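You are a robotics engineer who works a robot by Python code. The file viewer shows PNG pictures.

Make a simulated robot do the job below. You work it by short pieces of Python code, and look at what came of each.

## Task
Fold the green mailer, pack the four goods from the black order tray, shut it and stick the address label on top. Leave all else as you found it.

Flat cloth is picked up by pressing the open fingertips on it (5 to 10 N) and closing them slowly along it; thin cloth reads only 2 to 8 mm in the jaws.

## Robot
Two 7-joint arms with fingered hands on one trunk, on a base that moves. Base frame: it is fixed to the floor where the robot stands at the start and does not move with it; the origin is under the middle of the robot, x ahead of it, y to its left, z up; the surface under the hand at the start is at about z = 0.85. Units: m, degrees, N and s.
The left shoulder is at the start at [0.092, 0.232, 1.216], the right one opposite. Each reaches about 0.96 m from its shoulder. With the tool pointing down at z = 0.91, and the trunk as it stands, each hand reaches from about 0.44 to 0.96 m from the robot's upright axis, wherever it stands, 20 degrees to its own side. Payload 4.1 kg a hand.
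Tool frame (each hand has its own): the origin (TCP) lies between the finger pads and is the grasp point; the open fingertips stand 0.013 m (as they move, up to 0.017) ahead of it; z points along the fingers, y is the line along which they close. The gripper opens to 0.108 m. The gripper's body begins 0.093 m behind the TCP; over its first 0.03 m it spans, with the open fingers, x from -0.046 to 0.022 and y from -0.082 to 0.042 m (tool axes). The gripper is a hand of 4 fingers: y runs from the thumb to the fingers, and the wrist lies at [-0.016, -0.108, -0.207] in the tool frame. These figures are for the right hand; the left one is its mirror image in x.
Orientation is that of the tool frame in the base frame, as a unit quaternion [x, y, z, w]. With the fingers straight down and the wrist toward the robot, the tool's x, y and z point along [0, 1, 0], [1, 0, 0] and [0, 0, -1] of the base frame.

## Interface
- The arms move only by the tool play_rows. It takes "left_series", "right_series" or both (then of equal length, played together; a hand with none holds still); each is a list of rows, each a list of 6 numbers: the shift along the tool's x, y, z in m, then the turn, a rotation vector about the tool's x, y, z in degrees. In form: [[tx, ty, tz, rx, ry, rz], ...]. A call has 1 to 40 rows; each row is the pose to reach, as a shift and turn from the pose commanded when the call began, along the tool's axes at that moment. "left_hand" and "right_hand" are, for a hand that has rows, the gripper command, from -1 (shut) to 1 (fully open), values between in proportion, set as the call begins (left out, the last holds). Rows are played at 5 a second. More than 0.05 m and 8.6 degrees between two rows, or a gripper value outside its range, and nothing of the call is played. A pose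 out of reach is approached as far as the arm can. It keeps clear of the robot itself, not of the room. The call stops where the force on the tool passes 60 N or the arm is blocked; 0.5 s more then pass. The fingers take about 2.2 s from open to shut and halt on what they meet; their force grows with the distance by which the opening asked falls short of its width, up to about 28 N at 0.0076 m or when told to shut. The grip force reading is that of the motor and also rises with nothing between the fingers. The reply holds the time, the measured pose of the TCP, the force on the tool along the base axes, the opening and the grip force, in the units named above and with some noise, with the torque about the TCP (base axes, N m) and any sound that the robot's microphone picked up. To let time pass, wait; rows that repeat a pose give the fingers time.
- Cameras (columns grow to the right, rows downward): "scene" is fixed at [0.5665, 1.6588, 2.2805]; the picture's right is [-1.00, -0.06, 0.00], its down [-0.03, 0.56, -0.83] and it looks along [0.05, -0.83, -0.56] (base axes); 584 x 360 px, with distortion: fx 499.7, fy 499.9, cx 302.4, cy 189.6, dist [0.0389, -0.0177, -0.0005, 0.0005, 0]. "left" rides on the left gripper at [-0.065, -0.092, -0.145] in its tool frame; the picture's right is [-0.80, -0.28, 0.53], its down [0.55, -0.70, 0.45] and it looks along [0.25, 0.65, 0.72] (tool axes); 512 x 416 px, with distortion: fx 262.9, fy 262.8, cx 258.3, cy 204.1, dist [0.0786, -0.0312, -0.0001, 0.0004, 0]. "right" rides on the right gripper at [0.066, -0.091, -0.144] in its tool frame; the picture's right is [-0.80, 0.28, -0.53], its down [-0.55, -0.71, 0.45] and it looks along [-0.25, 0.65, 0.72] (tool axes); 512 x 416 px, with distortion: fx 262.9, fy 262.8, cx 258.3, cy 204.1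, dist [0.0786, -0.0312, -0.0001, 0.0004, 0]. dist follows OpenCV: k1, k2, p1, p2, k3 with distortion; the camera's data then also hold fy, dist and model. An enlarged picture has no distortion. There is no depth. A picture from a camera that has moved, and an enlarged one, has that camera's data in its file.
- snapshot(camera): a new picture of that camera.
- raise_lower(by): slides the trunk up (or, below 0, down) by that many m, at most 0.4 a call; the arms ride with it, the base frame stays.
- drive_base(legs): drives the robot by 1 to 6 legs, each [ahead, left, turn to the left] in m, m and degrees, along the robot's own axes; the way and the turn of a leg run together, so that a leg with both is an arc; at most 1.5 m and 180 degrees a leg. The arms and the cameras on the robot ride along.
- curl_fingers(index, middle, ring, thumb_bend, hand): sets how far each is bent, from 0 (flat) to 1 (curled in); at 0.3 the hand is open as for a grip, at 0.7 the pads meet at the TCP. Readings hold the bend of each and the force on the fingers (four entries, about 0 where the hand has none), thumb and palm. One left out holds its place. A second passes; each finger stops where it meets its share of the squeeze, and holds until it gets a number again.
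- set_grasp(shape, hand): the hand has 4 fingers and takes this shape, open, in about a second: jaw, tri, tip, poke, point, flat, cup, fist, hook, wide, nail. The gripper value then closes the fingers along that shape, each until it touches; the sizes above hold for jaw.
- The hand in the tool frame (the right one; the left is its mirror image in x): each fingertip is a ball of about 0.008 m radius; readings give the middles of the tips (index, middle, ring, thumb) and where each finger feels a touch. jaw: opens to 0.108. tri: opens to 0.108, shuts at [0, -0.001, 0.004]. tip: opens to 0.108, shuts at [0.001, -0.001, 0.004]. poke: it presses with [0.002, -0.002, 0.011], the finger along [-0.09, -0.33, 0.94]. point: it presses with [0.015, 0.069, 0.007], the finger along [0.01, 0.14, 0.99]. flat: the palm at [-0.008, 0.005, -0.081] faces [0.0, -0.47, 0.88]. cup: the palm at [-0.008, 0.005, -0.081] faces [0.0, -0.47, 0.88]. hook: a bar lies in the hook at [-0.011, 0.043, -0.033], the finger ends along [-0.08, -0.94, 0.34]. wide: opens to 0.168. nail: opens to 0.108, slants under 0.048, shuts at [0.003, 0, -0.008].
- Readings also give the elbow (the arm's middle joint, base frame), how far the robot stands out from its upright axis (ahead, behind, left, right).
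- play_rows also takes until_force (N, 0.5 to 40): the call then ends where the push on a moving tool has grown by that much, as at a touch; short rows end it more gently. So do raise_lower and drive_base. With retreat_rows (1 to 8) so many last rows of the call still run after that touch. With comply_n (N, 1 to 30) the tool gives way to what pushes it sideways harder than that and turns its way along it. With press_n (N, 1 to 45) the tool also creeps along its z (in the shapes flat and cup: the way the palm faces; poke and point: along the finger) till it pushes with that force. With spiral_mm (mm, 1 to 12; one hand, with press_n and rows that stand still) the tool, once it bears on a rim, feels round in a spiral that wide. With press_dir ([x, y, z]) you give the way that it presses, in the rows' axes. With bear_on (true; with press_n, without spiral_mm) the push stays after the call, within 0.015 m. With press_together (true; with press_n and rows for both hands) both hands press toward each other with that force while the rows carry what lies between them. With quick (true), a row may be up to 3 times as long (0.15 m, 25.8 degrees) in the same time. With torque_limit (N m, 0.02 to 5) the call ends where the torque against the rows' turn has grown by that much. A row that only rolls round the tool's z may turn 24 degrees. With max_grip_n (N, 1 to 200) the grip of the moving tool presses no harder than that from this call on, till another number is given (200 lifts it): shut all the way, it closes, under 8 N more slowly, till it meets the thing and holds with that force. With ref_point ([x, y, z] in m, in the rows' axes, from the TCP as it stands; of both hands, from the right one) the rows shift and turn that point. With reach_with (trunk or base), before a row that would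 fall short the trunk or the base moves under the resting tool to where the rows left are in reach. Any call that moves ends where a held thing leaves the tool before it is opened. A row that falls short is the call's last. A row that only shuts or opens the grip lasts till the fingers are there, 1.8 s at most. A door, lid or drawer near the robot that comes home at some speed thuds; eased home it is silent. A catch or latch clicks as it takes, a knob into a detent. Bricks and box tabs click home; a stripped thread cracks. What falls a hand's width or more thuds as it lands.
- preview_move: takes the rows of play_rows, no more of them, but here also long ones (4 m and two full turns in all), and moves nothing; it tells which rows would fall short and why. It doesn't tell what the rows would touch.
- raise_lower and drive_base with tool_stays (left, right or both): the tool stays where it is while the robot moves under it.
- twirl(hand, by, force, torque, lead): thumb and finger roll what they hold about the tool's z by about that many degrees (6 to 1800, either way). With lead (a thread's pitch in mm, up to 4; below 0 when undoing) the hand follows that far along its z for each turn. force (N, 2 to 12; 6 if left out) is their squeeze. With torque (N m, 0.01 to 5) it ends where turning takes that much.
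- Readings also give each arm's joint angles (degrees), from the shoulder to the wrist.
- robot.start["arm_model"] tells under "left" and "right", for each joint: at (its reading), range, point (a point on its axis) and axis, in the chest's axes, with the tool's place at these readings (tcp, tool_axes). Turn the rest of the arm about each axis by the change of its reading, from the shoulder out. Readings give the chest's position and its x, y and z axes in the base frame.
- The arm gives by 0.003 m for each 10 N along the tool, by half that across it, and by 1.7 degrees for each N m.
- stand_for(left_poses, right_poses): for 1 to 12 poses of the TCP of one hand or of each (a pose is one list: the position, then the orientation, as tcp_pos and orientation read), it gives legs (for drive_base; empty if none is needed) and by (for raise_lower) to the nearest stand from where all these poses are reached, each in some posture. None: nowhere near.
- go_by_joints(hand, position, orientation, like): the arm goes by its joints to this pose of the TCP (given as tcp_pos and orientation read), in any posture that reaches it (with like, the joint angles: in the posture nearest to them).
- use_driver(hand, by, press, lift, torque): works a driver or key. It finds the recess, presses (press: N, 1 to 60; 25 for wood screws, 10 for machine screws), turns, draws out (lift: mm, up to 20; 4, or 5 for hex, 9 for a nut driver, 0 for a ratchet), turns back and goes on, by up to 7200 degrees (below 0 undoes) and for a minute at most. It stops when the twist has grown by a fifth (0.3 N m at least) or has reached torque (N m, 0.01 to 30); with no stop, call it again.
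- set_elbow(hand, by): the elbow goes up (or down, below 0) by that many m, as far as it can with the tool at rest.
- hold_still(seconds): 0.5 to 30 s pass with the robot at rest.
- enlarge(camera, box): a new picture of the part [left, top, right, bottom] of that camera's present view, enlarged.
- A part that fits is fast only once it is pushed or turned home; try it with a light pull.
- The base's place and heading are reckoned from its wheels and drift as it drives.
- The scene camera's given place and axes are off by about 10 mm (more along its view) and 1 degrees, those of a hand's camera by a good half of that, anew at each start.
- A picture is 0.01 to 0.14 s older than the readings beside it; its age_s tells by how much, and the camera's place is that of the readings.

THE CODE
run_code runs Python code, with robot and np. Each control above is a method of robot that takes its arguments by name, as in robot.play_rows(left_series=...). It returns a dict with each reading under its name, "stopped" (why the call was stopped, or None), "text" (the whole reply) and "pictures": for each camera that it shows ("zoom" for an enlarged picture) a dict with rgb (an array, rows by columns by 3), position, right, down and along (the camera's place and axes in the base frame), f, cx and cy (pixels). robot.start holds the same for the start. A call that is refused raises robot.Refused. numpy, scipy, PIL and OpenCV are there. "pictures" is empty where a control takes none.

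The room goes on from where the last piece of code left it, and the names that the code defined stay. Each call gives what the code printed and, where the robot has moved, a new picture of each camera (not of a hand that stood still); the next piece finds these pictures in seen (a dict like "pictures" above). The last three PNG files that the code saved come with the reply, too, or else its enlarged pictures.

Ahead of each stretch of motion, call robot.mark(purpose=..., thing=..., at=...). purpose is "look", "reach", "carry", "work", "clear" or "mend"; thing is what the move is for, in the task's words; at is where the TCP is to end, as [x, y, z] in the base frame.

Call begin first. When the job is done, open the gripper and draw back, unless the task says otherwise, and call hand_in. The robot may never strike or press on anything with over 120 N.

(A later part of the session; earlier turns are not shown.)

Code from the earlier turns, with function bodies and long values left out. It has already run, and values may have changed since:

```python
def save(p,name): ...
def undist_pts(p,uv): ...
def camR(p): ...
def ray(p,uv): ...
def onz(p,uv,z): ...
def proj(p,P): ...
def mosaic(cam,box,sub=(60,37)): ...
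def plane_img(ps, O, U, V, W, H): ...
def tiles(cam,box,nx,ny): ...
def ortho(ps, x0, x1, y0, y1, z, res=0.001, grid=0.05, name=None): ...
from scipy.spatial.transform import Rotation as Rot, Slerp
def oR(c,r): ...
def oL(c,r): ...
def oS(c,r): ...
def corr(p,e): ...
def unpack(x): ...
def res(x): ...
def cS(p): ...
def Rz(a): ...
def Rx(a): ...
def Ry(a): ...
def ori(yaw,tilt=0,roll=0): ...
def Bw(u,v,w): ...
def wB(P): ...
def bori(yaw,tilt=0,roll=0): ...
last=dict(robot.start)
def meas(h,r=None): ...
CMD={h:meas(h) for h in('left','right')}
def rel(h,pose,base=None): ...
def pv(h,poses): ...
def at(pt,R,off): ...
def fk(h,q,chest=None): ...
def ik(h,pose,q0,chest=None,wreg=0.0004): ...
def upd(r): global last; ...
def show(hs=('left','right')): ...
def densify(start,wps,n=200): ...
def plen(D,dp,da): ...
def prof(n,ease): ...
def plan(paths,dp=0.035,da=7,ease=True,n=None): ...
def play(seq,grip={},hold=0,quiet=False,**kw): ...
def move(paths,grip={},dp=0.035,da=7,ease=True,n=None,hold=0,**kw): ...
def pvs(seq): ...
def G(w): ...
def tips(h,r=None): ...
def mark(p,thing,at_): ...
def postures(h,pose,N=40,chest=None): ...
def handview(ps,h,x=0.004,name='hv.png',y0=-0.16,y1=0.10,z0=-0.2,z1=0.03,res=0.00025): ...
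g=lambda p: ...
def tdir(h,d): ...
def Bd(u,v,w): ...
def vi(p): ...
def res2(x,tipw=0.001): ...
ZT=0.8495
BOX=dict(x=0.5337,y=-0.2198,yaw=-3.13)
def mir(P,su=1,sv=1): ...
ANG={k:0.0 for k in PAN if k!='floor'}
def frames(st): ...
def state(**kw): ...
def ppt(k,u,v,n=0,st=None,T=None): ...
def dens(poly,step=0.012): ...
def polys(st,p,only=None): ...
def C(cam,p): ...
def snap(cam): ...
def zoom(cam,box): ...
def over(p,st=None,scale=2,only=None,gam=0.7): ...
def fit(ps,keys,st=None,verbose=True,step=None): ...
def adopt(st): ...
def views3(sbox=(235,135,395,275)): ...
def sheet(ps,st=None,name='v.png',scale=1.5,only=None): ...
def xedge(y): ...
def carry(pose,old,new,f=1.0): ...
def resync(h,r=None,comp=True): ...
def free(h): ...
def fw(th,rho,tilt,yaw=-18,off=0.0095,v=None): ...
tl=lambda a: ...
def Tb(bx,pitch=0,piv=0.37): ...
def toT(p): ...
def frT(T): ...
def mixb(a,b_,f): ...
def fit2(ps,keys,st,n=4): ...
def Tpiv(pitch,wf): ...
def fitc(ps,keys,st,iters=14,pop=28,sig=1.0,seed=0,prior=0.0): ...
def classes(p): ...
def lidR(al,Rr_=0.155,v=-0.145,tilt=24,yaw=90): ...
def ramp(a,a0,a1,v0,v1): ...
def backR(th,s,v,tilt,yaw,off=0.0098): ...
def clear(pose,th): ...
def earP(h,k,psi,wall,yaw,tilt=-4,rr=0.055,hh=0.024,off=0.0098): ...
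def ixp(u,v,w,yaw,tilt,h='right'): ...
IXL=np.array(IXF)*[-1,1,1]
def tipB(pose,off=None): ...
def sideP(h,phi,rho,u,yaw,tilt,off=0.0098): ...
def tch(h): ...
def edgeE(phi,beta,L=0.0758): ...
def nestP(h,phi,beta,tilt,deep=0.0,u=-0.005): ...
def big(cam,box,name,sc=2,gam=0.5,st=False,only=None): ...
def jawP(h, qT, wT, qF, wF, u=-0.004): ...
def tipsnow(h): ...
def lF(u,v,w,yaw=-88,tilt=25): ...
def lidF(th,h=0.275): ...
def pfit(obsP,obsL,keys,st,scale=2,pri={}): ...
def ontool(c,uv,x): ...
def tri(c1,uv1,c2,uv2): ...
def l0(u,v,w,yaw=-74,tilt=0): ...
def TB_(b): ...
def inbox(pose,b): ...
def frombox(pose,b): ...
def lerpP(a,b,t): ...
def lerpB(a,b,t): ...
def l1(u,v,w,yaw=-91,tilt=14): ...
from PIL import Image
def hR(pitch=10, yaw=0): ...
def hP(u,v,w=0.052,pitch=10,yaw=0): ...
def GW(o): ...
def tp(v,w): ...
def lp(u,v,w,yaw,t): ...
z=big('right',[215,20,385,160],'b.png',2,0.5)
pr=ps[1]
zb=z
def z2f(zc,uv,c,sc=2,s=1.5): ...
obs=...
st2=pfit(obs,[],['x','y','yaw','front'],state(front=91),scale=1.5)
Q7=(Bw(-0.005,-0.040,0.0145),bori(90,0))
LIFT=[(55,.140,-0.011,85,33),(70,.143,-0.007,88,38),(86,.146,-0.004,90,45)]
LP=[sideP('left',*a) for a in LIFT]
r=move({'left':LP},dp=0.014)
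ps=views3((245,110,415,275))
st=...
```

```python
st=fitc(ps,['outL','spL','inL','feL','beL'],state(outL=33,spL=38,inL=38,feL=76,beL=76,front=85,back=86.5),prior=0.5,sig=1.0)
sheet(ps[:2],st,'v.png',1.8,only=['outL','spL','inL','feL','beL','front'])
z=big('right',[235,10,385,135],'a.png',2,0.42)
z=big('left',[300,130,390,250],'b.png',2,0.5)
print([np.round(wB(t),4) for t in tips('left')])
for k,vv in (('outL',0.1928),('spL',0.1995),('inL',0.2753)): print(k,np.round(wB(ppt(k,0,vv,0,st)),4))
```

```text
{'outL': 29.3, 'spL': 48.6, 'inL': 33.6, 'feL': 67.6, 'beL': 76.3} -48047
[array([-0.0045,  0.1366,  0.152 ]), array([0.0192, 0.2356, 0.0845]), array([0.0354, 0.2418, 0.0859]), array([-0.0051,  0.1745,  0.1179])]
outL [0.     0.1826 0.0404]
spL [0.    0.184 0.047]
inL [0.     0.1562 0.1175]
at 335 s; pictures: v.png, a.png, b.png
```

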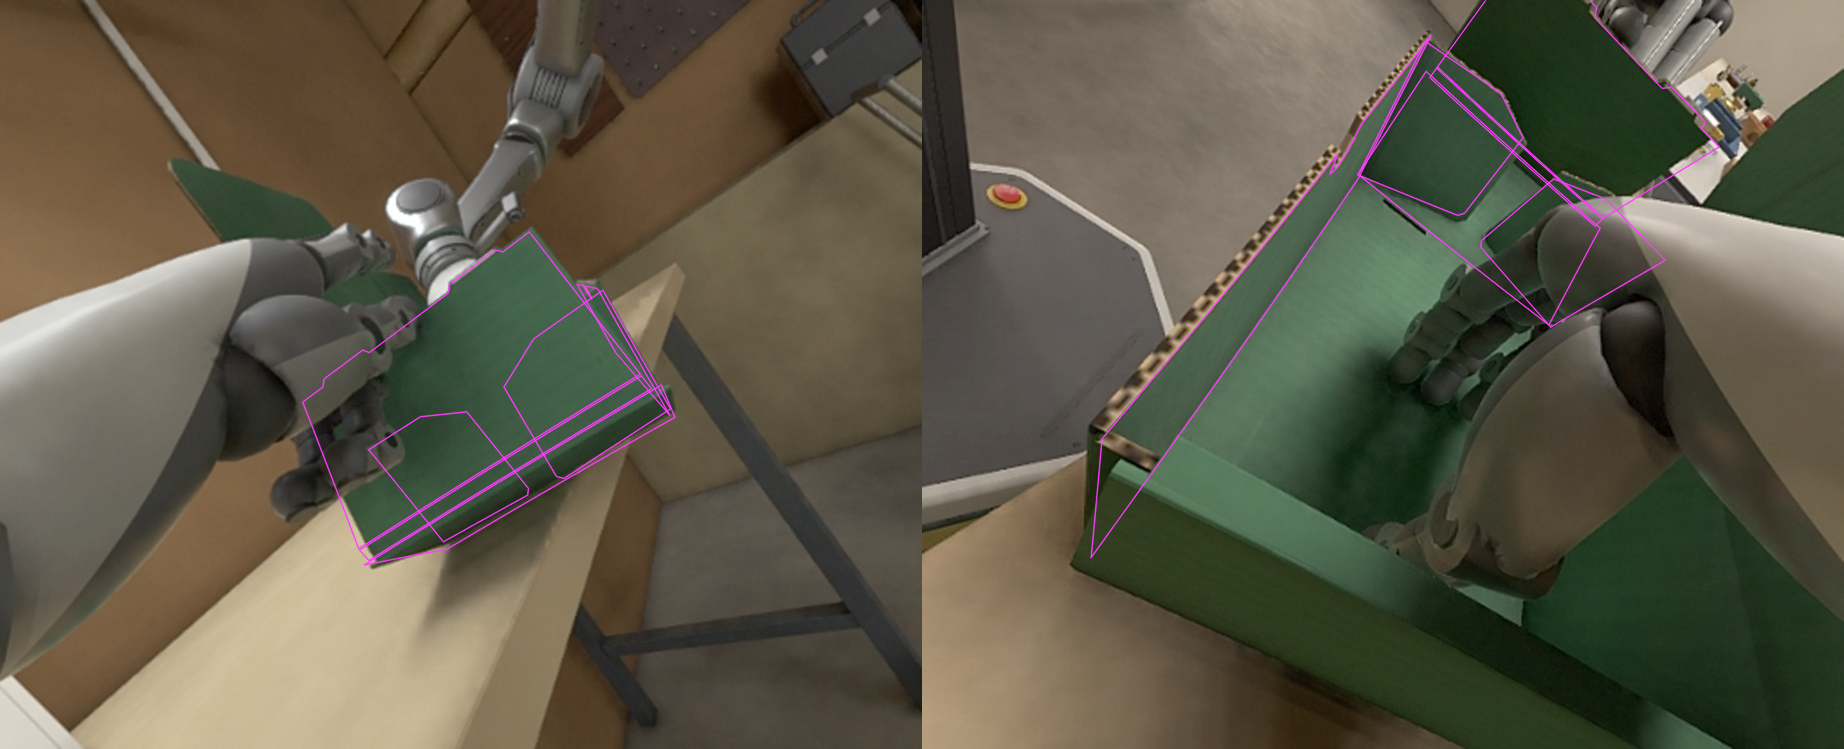

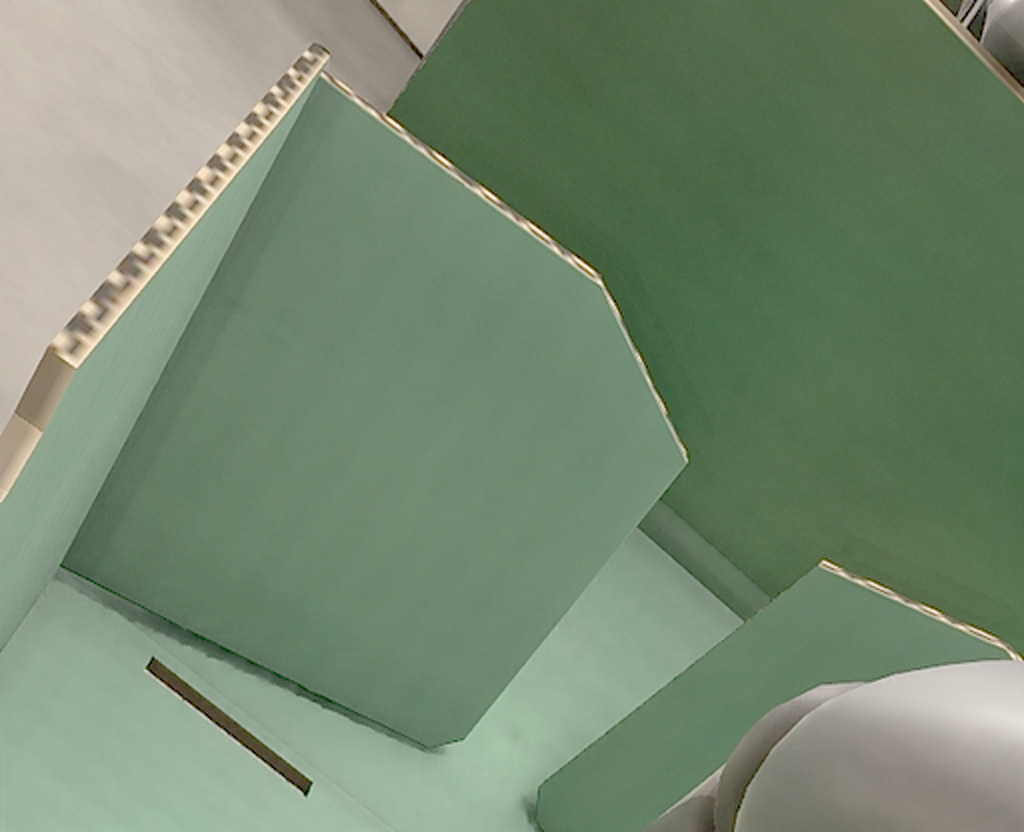

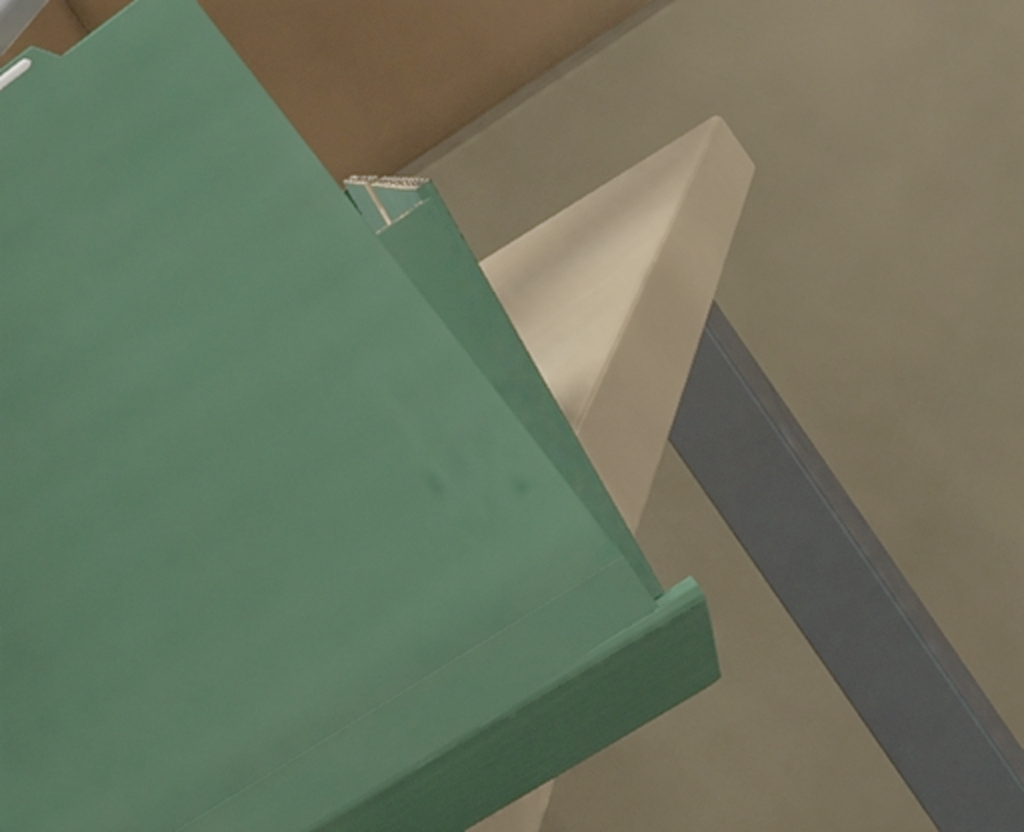

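```python
ANG.update(outL=30,spL=48,inL=34,feL=68,beL=76,front=85,back=86.5)
KN=np.array([0.011,0.022,-0.023])
def knP(phi,ang,t,u=-0.031,yaw=-88,d=0.0125,rho=0.0798):
    a=np.radians(phi); b=np.radians(ang)
    return at(Bw(u,0.113+rho*np.cos(a)+d*np.cos(b),0.00135+rho*np.sin(a)+d*np.sin(b)),bori(yaw,t),KN)
THL=np.array([-0.0129,0.0526,-0.03])
def thP(u,v,w,t,yaw=-88): return at(Bw(u,v,w),bori(yaw,t),THL)
T1=thP(-0.022,0.183,0.104,58); T2=thP(-0.045,0.196,0.080,74); T3=thP(-0.055,0.204,0.060,86)
KP=[knP(27,-30,90),knP(38,-40,90),knP(52,-38,90),knP(66,-32,88,u=-0.026),knP(78,-28,86,u=-0.02),knP(87,-25,85,u=-0.016)]
seq=plan({'left':[T1,T2,T3]+KP}); print(len(seq['left']),pvs(seq))
pts={'KN':KN,'ringDIP':np.array([0.04,-0.012,-0.025]),'heel':np.array([0.046,-0.06,-0.10]),'side':np.array([0.051,0.0,-0.08]),'wrist':np.array([0.066,-0.108,-0.207])}
for P in [CMD['left'],T1,T2,T3]+KP:
    o=[]
    for k,b in pts.items():
        q=P[0]+P[1]@b; o.append('%s w %.3f gap %.3f'%(k,q[2]-ZT,xedge(q[1])-q[0]))
    print(np.round(wB(P[0]+P[1]@KN),3),np.round(wB(P[0]+P[1]@np.array([-0.013,0.1038,-0.026])),3),o[1:])
q=np.array(last['left_joint angles'],float)
for P in [T1,T2,T3]+KP:
    q,e1,e2=ik('left',P,q); print(np.round(q),round(e1,4),round(e2,1),np.round(fk('left',q)[2],3) if not isinstance(fk('left',q)[2],list) else '')
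```

```text
11 ['every row is in reach']
[0.019 0.19  0.092] [-0.005  0.134  0.152] ['ringDIP w 0.069 gap -0.033', 'heel w 0.088 gap -0.008', 'side w 0.117 gap -0.033', 'wrist w 0.130 gap 0.011']
[0.002 0.194 0.074] [-0.021  0.152  0.145] ['ringDIP w 0.047 gap -0.014', 'heel w 0.046 gap 0.015', 'side w 0.086 gap -0.009', 'wrist w 0.062 gap 0.040']
[-0.021  0.199  0.049] [-0.044  0.178  0.128] ['ringDIP w 0.017 gap 0.007', 'heel w -0.009 gap 0.034', 'side w 0.043 gap 0.015', 'wrist w -0.026 gap 0.060']
[-0.031  0.2    0.029] [-0.055  0.196  0.111] ['ringDIP w -0.005 gap 0.015', 'heel w -0.047 gap 0.039', 'side w 0.011 gap 0.025', 'wrist w -0.088 gap 0.063']
[-0.031  0.195  0.031] [-0.055  0.197  0.113] ['ringDIP w -0.003 gap 0.012', 'heel w -0.051 gap 0.035', 'side w 0.009 gap 0.023', 'wrist w -0.099 gap 0.057']
[-0.031  0.185  0.042] [-0.055  0.188  0.124] ['ringDIP w 0.008 gap 0.009', 'heel w -0.040 gap 0.032', 'side w 0.020 gap 0.019', 'wrist w -0.088 gap 0.054']
[-0.031  0.172  0.057] [-0.055  0.174  0.138] ['ringDIP w 0.023 gap 0.004', 'heel w -0.025 gap 0.027', 'side w 0.035 gap 0.014', 'wrist w -0.073 gap 0.049']
[-0.026  0.156  0.068] [-0.05   0.155  0.149] ['ringDIP w 0.034 gap -0.006', 'heel w -0.012 gap 0.018', 'side w 0.048 gap 0.004', 'wrist w -0.056 gap 0.040']
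[-0.02   0.141  0.074] [-0.044  0.137  0.155] ['ringDIP w 0.040 gap -0.018', 'heel w -0.003 gap 0.007', 'side w 0.056 gap -0.007', 'wrist w -0.043 gap 0.030']
[-0.016  0.129  0.076] [-0.04   0.124  0.158] ['ringDIP w 0.042 gap -0.026', 'heel w 0.001 gap -0.001', 'side w 0.059 gap -0.016', 'wrist w -0.038 gap 0.023']
[ 37.  48. -89. 108.  26.  33.  13.] 0.0 0.0 
[ 31.  41. -91.  95.  25.  55.   9.] 0.0 0.0 
[ 28.  33. -92.  82.  24.  72.   9.] 0.0 0.0 
[ 28.  30. -92.  79.  25.  77.   9.] 0.0 0.0 
[ 28.  31. -91.  82.  25.  74.   8.] 0.0 0.0 
[ 28.  31. -90.  84.  25.  71.   8.] 0.0 0.0 
[ 29.  31. -90.  87.  26.  66.   8.] 0.0 0.0 
[ 30.  30. -89.  89.  27.  62.   8.] 0.0 0.0 
[ 31.  29. -89.  89.  27.  60.   7.] 0.0 0.0
at 335 s; pictures: scene
```

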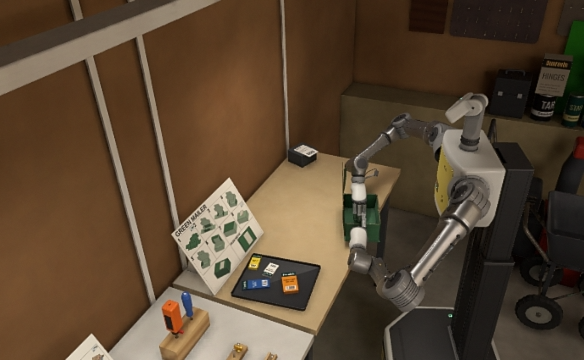

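```python
free('left')
KP=[knP(27,-30,90,d=0.015),knP(38,-40,90),knP(52,-38,88),knP(66,-32,85),knP(78,-28,82,u=-0.028),knP(87,-25,78,u=-0.024)]
mark('work','left side wall of the green mailer',KP[-1][0])
r=move({'left':[T1,T2,T3,KP[0]]},dp=0.018,da=6)
print(tch('left'))
if not r['stopped']:
    r=move({'left':KP[1:3]},dp=0.008,until_force=12)
    print(tch('left'),last['left_fingertips'])
show(['right'])
ps=views3((245,110,415,275))
st=fitc(ps,['outL','spL','inL','feL','beL'],state(outL=50,spL=30,inL=15,feL=80,beL=80),prior=0.5,sig=1.5)
sheet(ps[:2],st,'v.png',1.8,only=['outL','spL','inL','feL','beL','front'])
```

```text
t 337.7 stopped: None
left B [-0.0386  0.1766  0.0082] err [2.6692 2.8554 0.1216] F [0.2, 1.4, 0.8] M [-0.1, 0.05, -0.1] w 0.0354 ff [0.8, 0.0, 0.1, 0.0, 1.7, 0.0]
["left joints allow a turn about the tool's z of: [180.0, -290.0]"]
[[-0.0132, 0.0955, -0.0273], None, None, [-0.0187, 0.0559, -0.0205]]
t 338.9 stopped: stopped in row 3 (left hand): the held thing left the tool; the commanded pose is now the measured one
left B [-0.0395  0.1689  0.0168] err [-0.075  0.45   0.25 ] F [-0.3, 1.8, 0.5] M [-0.11, 0.0, -0.02] w 0.0348 ff [0.3, 0.0, 0.0, 0.0, 1.2, 0.1]
["left joints allow a turn about the tool's z of: [170.0, -290.0]", 'stopped in row 3 (left hand): the held thing left the tool; the commanded pose is now the measured one']
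[None, None, None, [-0.0192, 0.0553, -0.0209]] [[-0.0135, 0.1035, -0.0276], [0.0111, -0.0136, -0.049], [0.0273, -0.017, -0.0543], [-0.0156, 0.0559, -0.0311]]
right B [-0.0055 -0.0409  0.0162] err [-0.925 -2.2   11.35 ] F [-3.9, -1.8, 21.6] M [-0.08, -0.03, 0.0] w 0.0617 ff [2.3, 8.6, 0.0, 0.1, 10.7, 0.1]
{'outL': 23.4, 'spL': 45.4, 'inL': 22.1, 'feL': 71.7, 'beL': 102.6} -41984
at 339 s; pictures: scene, left, v.png
```

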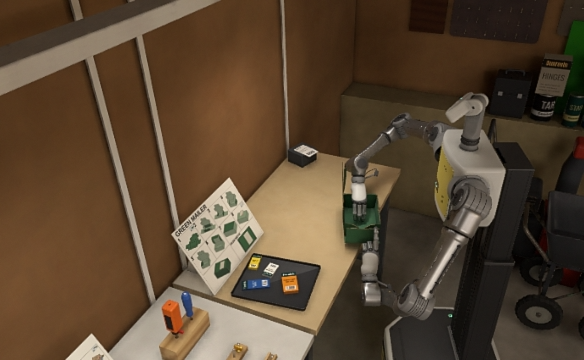

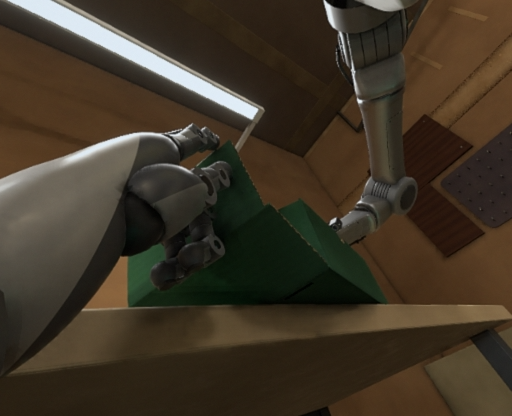

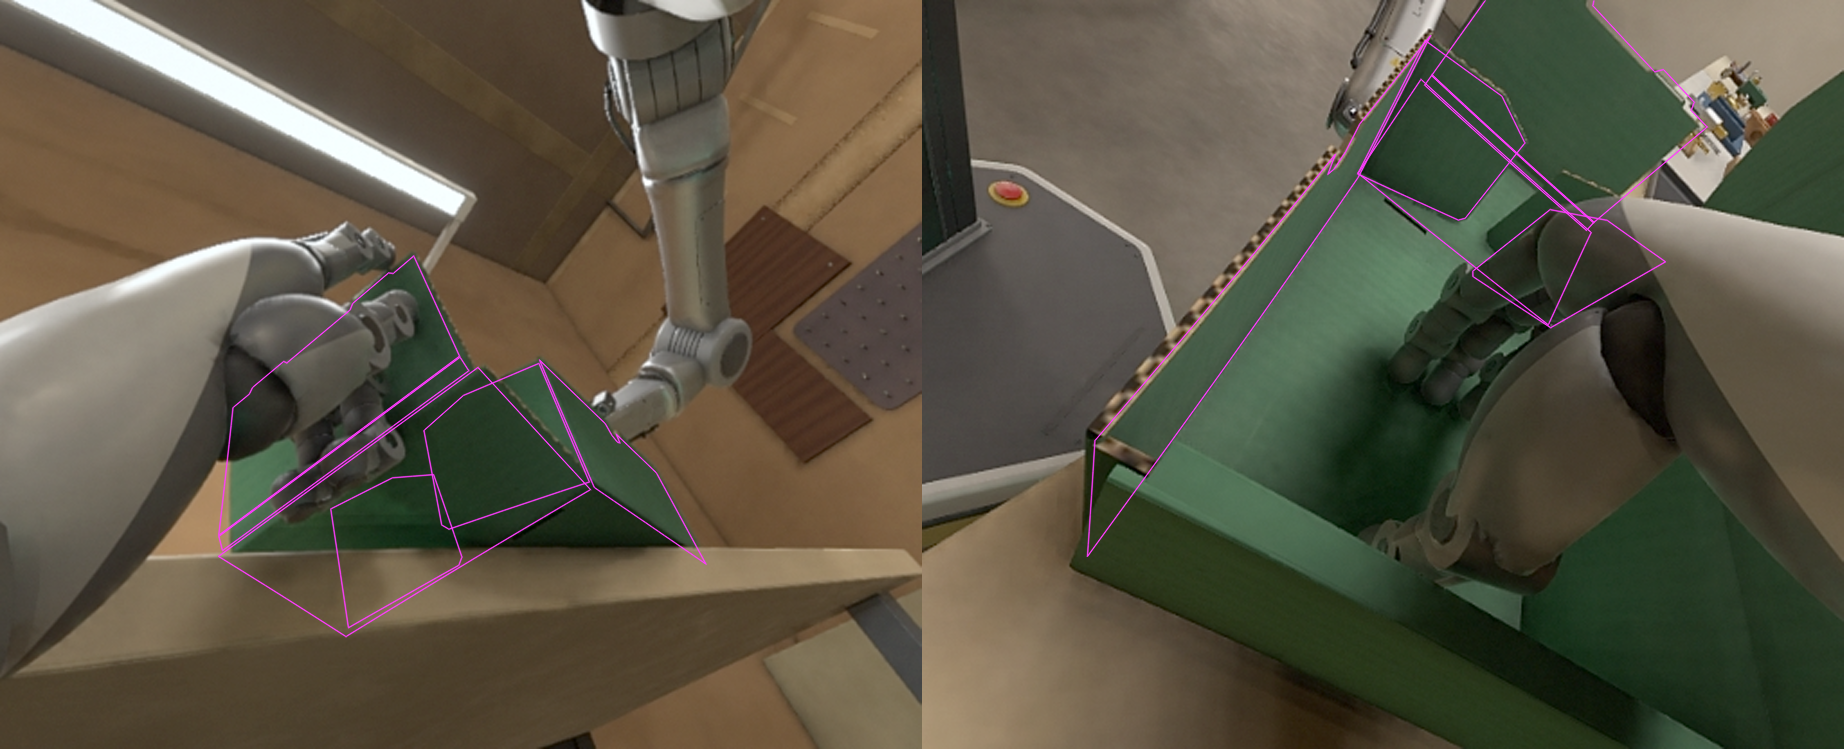

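```python
pl=ps[0]
z=big('left',[135,150,285,300],'a.png',2,0.4)
handview([pl],'left',x=0.002,name='hv.png',y0=-0.06,y1=0.12,z0=-0.10,z1=0.03,res=0.0002)
pm,Rm=meas('left')
for uu in (-0.0755,-0.03):
    print(np.round(Rm.T@(ppt('outL',uu,0.1928,0,st)-pm),4))
```

```text
[-0.0353  0.0165 -0.0186]
[ 0.0102  0.0165 -0.0167]
at 339 s; pictures: a.png, hv.png
```

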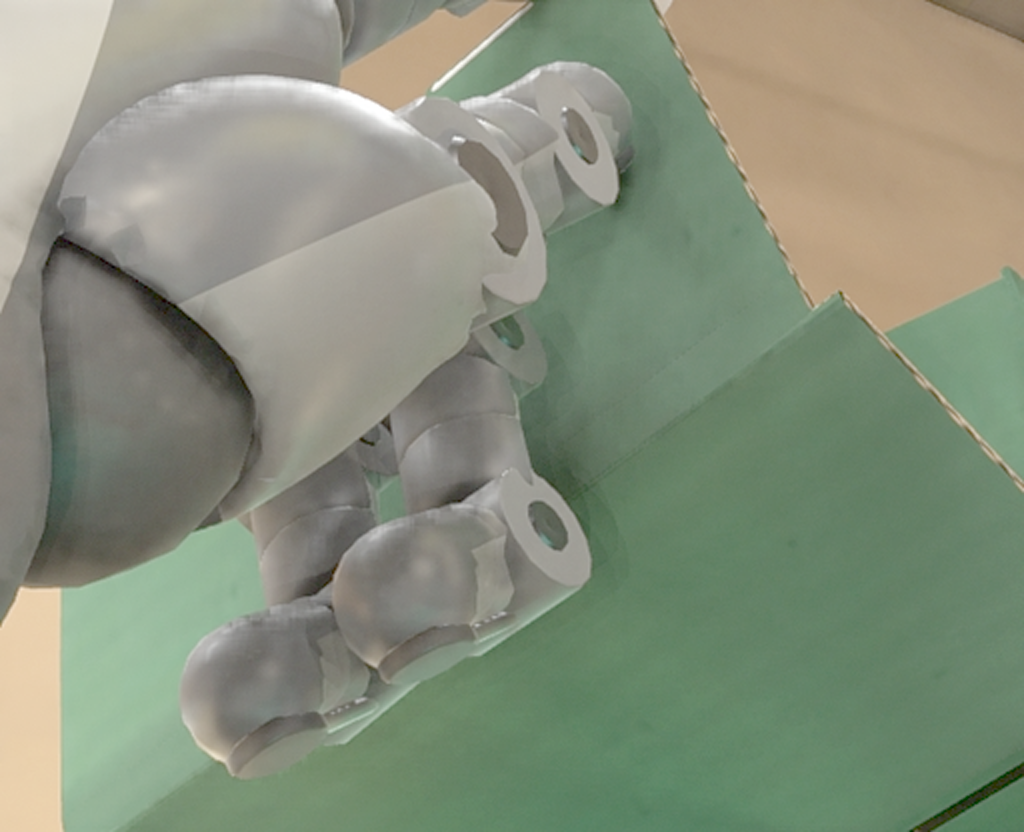

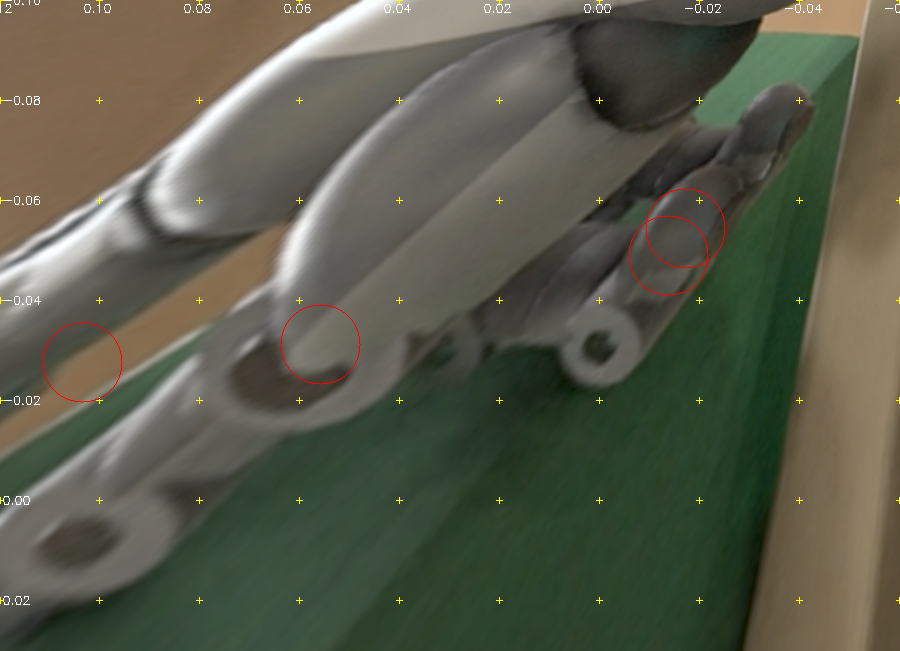

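```python
def crP(phi,yc,zc,t,u=-0.034,yaw=-87):
    a=np.radians(phi)
    return at(Bw(u,0.113+0.0798*np.cos(a),0.00135+0.0798*np.sin(a)),bori(yaw,t),[0.011,yc,zc])
KP=[crP(23,0.038,-0.020,93),crP(27,0.039,-0.0265,93),crP(38,0.038,-0.026,92),crP(50,0.034,-0.023,90),crP(62,0.028,-0.0215,88)]
for P in KP:
    print([ (round((P[0]+P[1]@b)[2]-ZT,3),round(xedge((P[0]+P[1]@b)[1])-(P[0]+P[1]@b)[0],3)) for b in (np.array([0.038,-0.008,-0.026]),pts['heel'],pts['side'])])
print(pvs(plan({'left':KP})))
mark('work','left side wall of the green mailer',KP[-1][0])
r=move({'left':KP},dp=0.008,until_force=14)
print(tch('left'),last['left_fingertips']); show(['right'])
ps=views3((245,110,415,275))
st=fitc(ps,['outL','spL','inL'],state(outL=55,spL=30,inL=12,feL=82,beL=82),prior=0.5,sig=2)
sheet(ps[:2],st,'v.png',1.8,only=['outL','spL','inL','feL','beL','front'])
```

```text
[(np.float64(-0.014), np.float64(0.015)), (np.float64(-0.07), np.float64(0.036)), (np.float64(-0.009), np.float64(0.024))]
[(np.float64(-0.009), np.float64(0.011)), (np.float64(-0.065), np.float64(0.032)), (np.float64(-0.004), np.float64(0.021))]
[(np.float64(0.005), np.float64(0.009)), (np.float64(-0.05), np.float64(0.03)), (np.float64(0.011), np.float64(0.018))]
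[(np.float64(0.02), np.float64(0.007)), (np.float64(-0.032), np.float64(0.029)), (np.float64(0.028), np.float64(0.016))]
[(np.float64(0.036), np.float64(0.003)), (np.float64(-0.013), np.float64(0.026)), (np.float64(0.046), np.float64(0.012))]
['every row is in reach']
t 342.7 stopped: None
left B [-0.0466  0.1288  0.0439] err [-2.646  -0.5593  0.8241] F [-0.9, 1.4, 0.5] M [-0.05, -0.01, 0.02] w 0.0353 ff [0.1, 1.0, 0.1, 0.0, 0.7, 0.1]
["left joints allow a turn about the tool's z of: [160.0, -70.0]"]
[None, [0.0111, 0.0229, -0.0239], None, [-0.0188, 0.0561, -0.0206]] [[-0.0135, 0.1035, -0.0276], [0.0109, -0.013, -0.0471], [0.0273, -0.017, -0.0543], [-0.0139, 0.0537, -0.0309]]
right B [-0.0056 -0.0406  0.0171] err [-1.025 -1.9   12.25 ] F [-0.8, -0.3, 21.9] M [-0.35, -0.05, -0.04] w 0.0627 ff [0.1, 6.9, 0.1, 0.0, 14.3, 0.0]
{'outL': 65.5, 'spL': 18.3, 'inL': 32.5} -39993
at 343 s; pictures: scene, left, v.png
```

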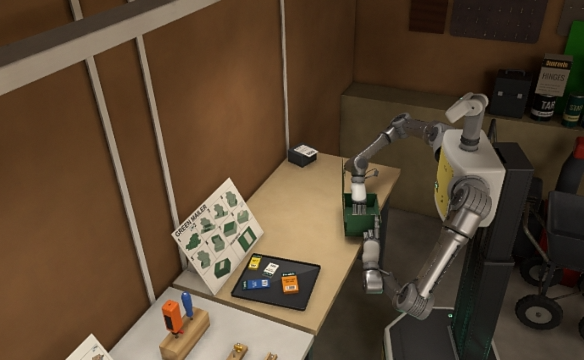

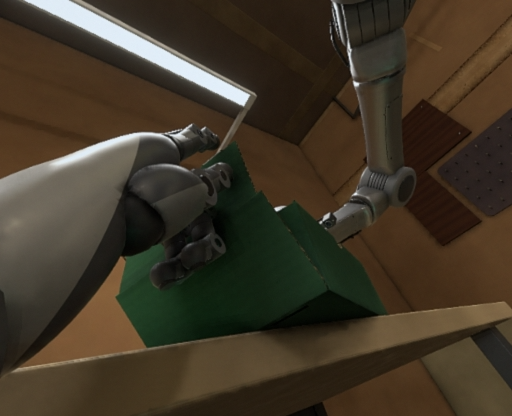

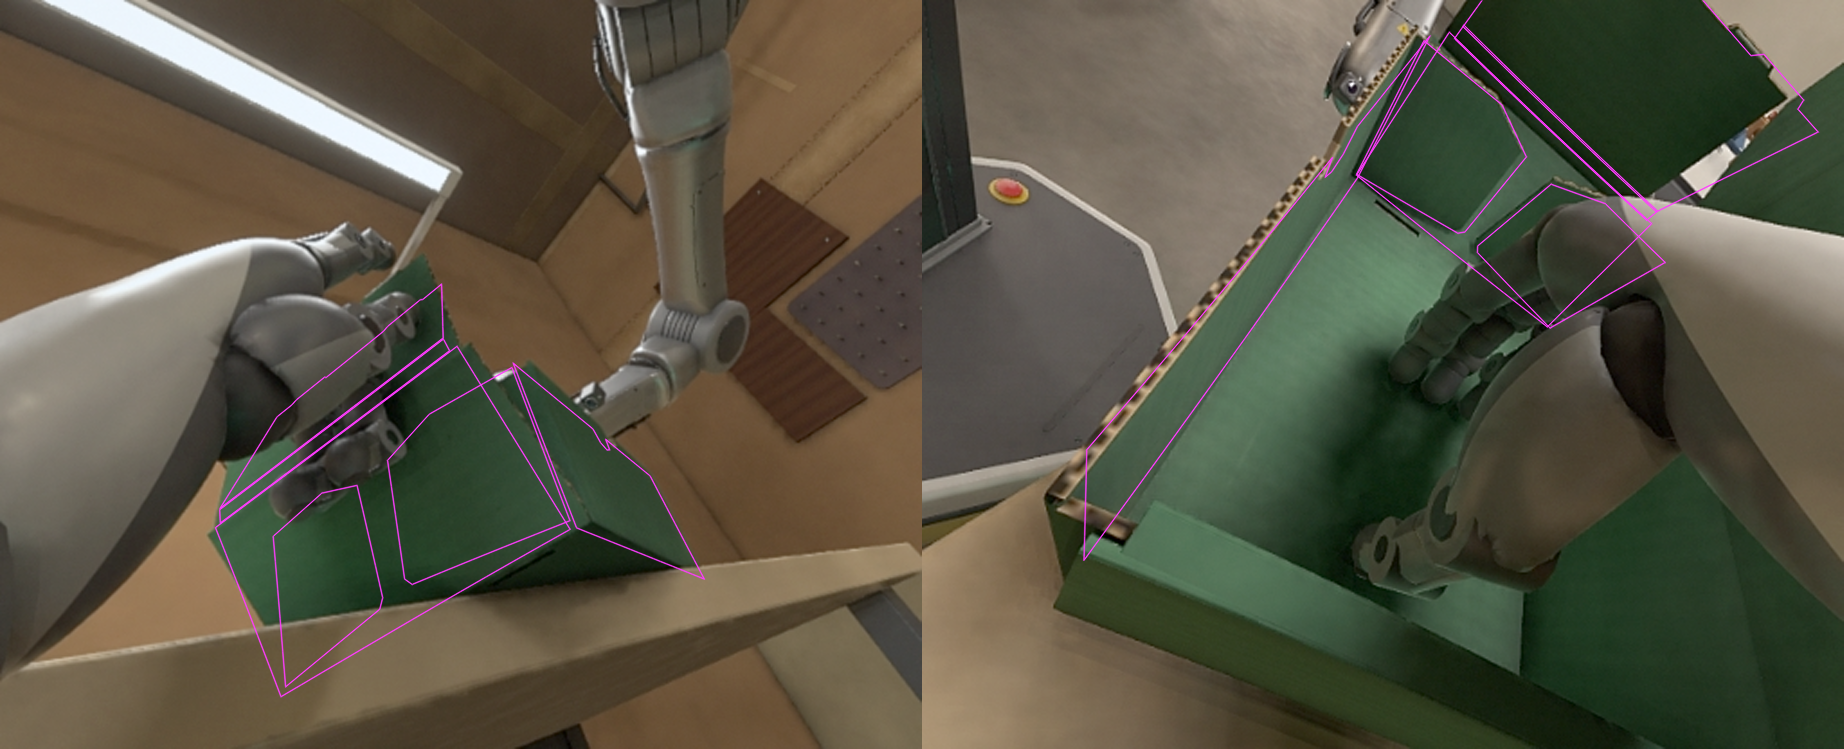

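```python
pr=ps[1]
obs=[(pr,np.array([1054-922,607.]),'outR',(-0.0755,-0.113,-0.00135)),(pr,np.array([1083-922,537.]),'outR',(-0.0755,-0.1928,-0.00135)),(pr,np.array([1376-922,201.]),'floor',(-0.0560,0.1073,0.00135)),(pr,np.array([1419-922,236.]),'floor',(-0.0226,0.1073,0.00135)),(pr,np.array([1419-922,33.]),'front',(-0.1526,0.1108,0)),(pr,np.array([1050-922,500.]),'front',(-0.1526,-0.1108,0))]
st=pfit(obs,[],['x','y','yaw','front'],state(),scale=1.8)
st=fitc(ps,['outL','spL','inL'],dict(st,outL=58,spL=35,inL=15,feL=80,beL=80),prior=0.5,sig=1.2)
sheet(ps,st,'v.png',1.5)
print([np.round(wB(t),4) for t in tips('right')])
```

```text
{'x': 0.413, 'y': -0.2141, 'yaw': 0.7312, 'front': 85.2441} [-1. -2. -0.  3. -2.  1.  2.  2. -2. -0.  1. -2.]
{'outL': 58.3, 'spL': 25.8, 'inL': 17.3} -41833
[array([-0.0143, -0.0016,  0.0139]), array([ 0.0046, -0.0008,  0.0131]), array([ 0.0225, -0.0018,  0.0172]), array([-0.001 , -0.0786,  0.0142])]
at 343 s; pictures: v.png
```

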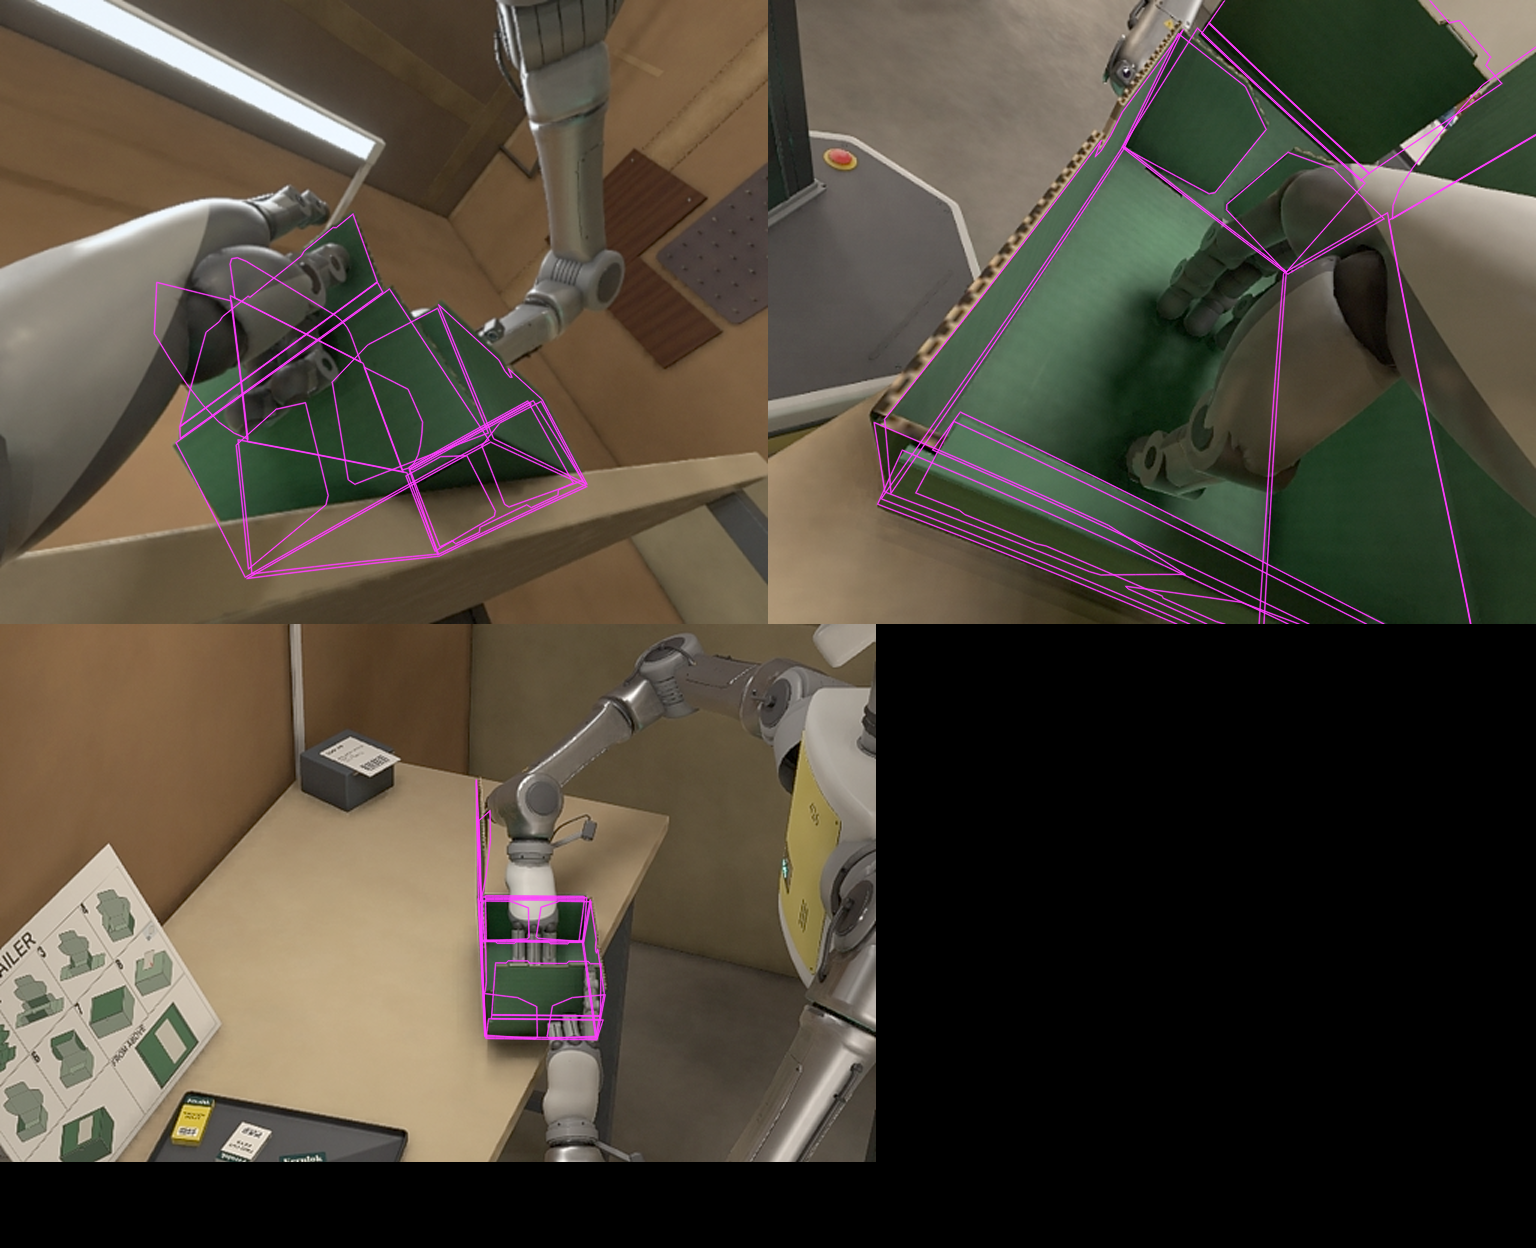

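```python
adopt(st); BOX['x']+=0.002; free('left')
KP=[crP(70,0.026,-0.0225,85,u=-0.031),crP(80,0.026,-0.0225,82,u=-0.027),crP(89,0.027,-0.0225,78,u=-0.022)]
for P in KP:
    print([ (round(float((P[0]+P[1]@b)[2]-ZT),3),round(float(xedge((P[0]+P[1]@b)[1])-(P[0]+P[1]@b)[0]),3)) for b in (np.array([0.038,-0.008,-0.026]),pts['heel'],pts['side'],pts['wrist'])])
mark('work','left side wall of the green mailer',KP[-1][0])
r=move({'left':KP},dp=0.008,until_force=6)
print(tch('left'),last['left_fingertips']); show(['right'])
ps=views3((245,110,415,275))
st=fitc(ps,['outL','spL','inL'],state(outL=87,spL=22,inL=10,feL=89,beL=89),prior=0.5,sig=1.2)
sheet(ps[:2],st,'v.png',1.8,only=['outL','spL','inL','feL','beL','front','outR'])
```

```text
left book reset
[(0.043, -0.003), (-0.003, 0.023), (0.055, 0.007), (-0.041, 0.051)]
[(0.047, -0.012), (0.006, 0.015), (0.062, -0.002), (-0.027, 0.044)]
[(0.048, -0.02), (0.012, 0.008), (0.067, -0.011), (-0.013, 0.038)]
t 343.5 stopped: stopped in row 2 (left hand): the held thing left the tool; the commanded pose is now the measured one
left B [-0.0406  0.1346  0.0445] err [0.025 0.425 0.35 ] F [0.1, 1.7, 0.7] M [-0.08, 0.05, -0.02] w 0.0351 ff [0.0, 0.1, 0.0, 0.1, 1.2, 0.0]
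["left joints allow a turn about the tool's z of: [340.0, -70.0]", 'stopped in row 2 (left hand): the held thing left the tool; the commanded pose is now the measured one']
[None, None, None, [-0.0189, 0.0561, -0.0205]] [[-0.0135, 0.1035, -0.0276], [0.0109, -0.0134, -0.0485], [0.0273, -0.017, -0.0543], [-0.0139, 0.0537, -0.0309]]
right B [-0.0065 -0.033   0.0156] err [-0.025  0.    10.75 ] F [-1.3, 0.1, 21.0] M [-0.04, -0.14, -0.02] w 0.062 ff [0.1, 10.8, 0.0, 0.0, 10.8, 0.0]
{'outL': 60.0, 'spL': 21.1, 'inL': 20.3} -39201
at 344 s; pictures: scene, v.png
```

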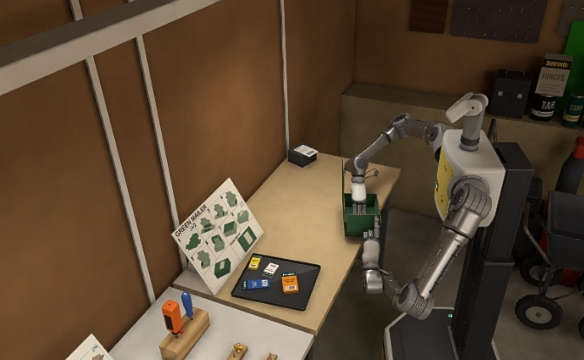

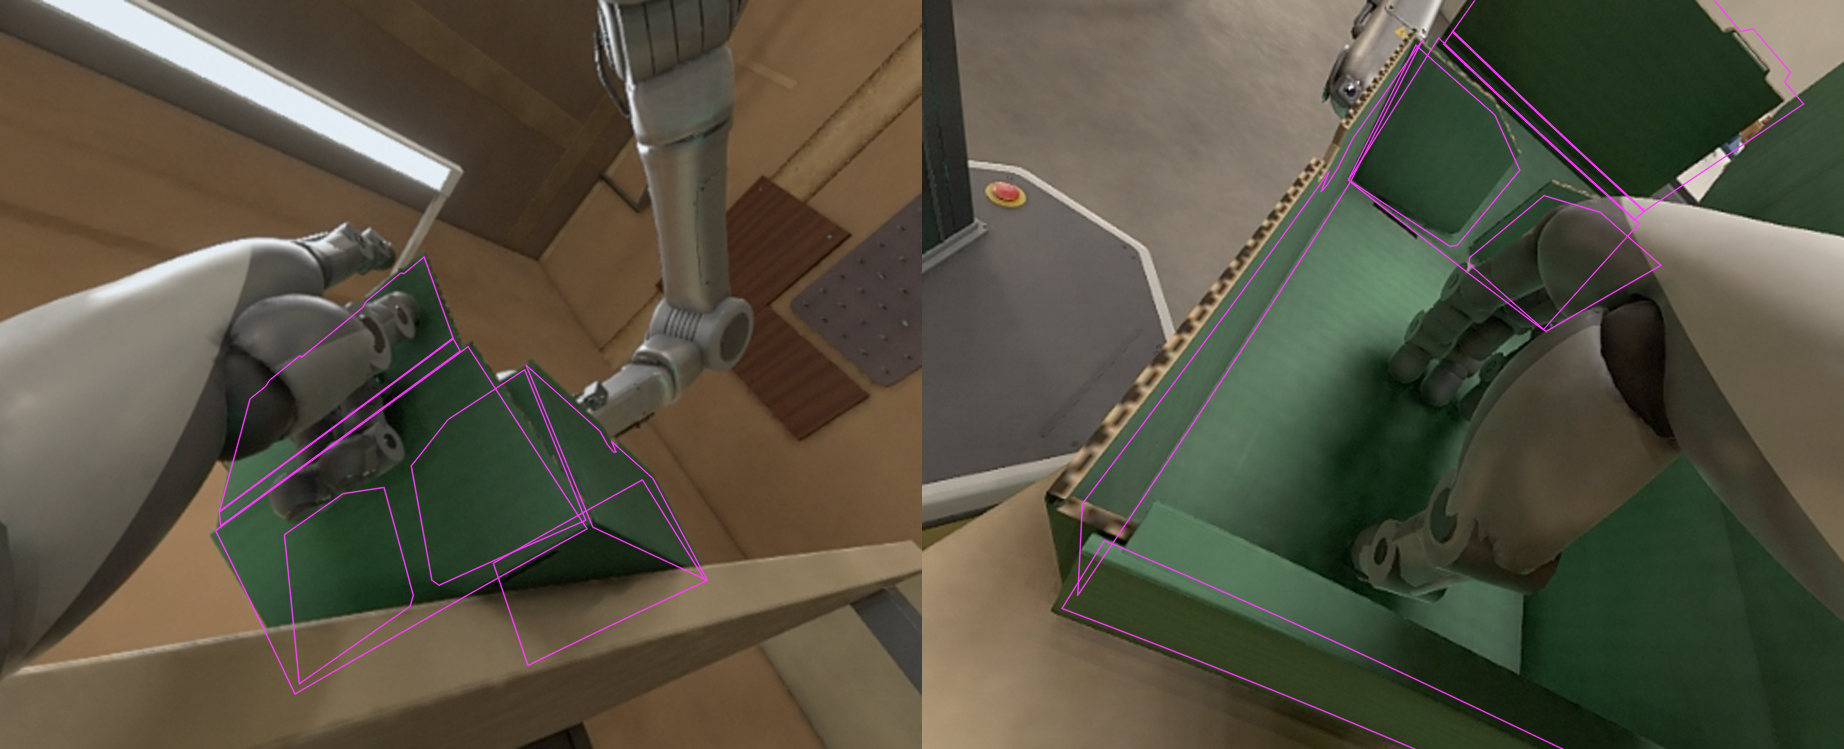

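```python
import re
def go(paths,grip={},dp=0.035,da=7,n=None,hold=0,**kw):
    seq=plan(paths,dp,da,True,n); r=None
    for _ in range(5):
        r=play(seq,grip,hold=hold,**kw); grip={}
        s=r['stopped']
        if not(s and 'left the tool' in s): break
        h0=next(iter(seq)); pm,Rm=meas(h0)
        dist=[np.linalg.norm(P[0]-pm)+0.002*np.degrees(np.linalg.norm(Rot.from_matrix(Rm.T@P[1]).as_rotvec())) for P in seq[h0]]
        k=int(re.search(r'row (\d+)',s).group(1)); k=min(int(np.argmin(dist[:k])),len(dist)-1)
        if k==len(dist)-1 and dist[k]<0.002: break
        if dist[k]<0.004 and k<len(dist)-1: k+=1
        seq={h:ps_[k:] for h,ps_ in seq.items()}
        for h in ('left','right'):
            if h not in seq: resync(h,comp=False)
    return r
r=go({'left':KP},dp=0.008,until_force=6)
print(tch('left'),last['left_fingertips']); show(['right'])
ps=views3((245,110,415,275))
st=fitc(ps,['outL','spL','inL'],state(outL=87,spL=22,inL=10,feL=89,beL=89),prior=0.5,sig=1.2)
sheet(ps[:2],st,'v.png',1.8,only=['outL','spL','inL','feL','beL','front','outR'])
```

```text
t 345.9 stopped: None
left B [-0.034   0.0984  0.0479] err [-1.8658  0.9316 -2.1498] F [-0.2, 1.6, 0.5] M [-0.04, 0.0, 0.05] w 0.0355 ff [0.1, 1.3, 0.0, 0.0, 0.1, 0.0]
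["left joints allow a turn about the tool's z of: [330.0, -80.0]"]
[None, [0.0098, 0.0256, -0.0245], None, None] [[-0.0135, 0.1035, -0.0276], [0.0115, -0.0157, -0.048], [0.0273, -0.017, -0.0543], [-0.0134, 0.0533, -0.0298]]
right B [-0.0065 -0.0332  0.0152] err [-0.025 -0.2   10.35 ] F [-1.1, 0.4, 20.5] M [-0.15, -0.09, -0.05] w 0.0623 ff [0.1, 8.6, 0.0, 0.1, 11.6, 0.0]
{'outL': 94.0, 'spL': 22.7, 'inL': 4.1} -39897
at 346 s; pictures: scene, left, v.png
```

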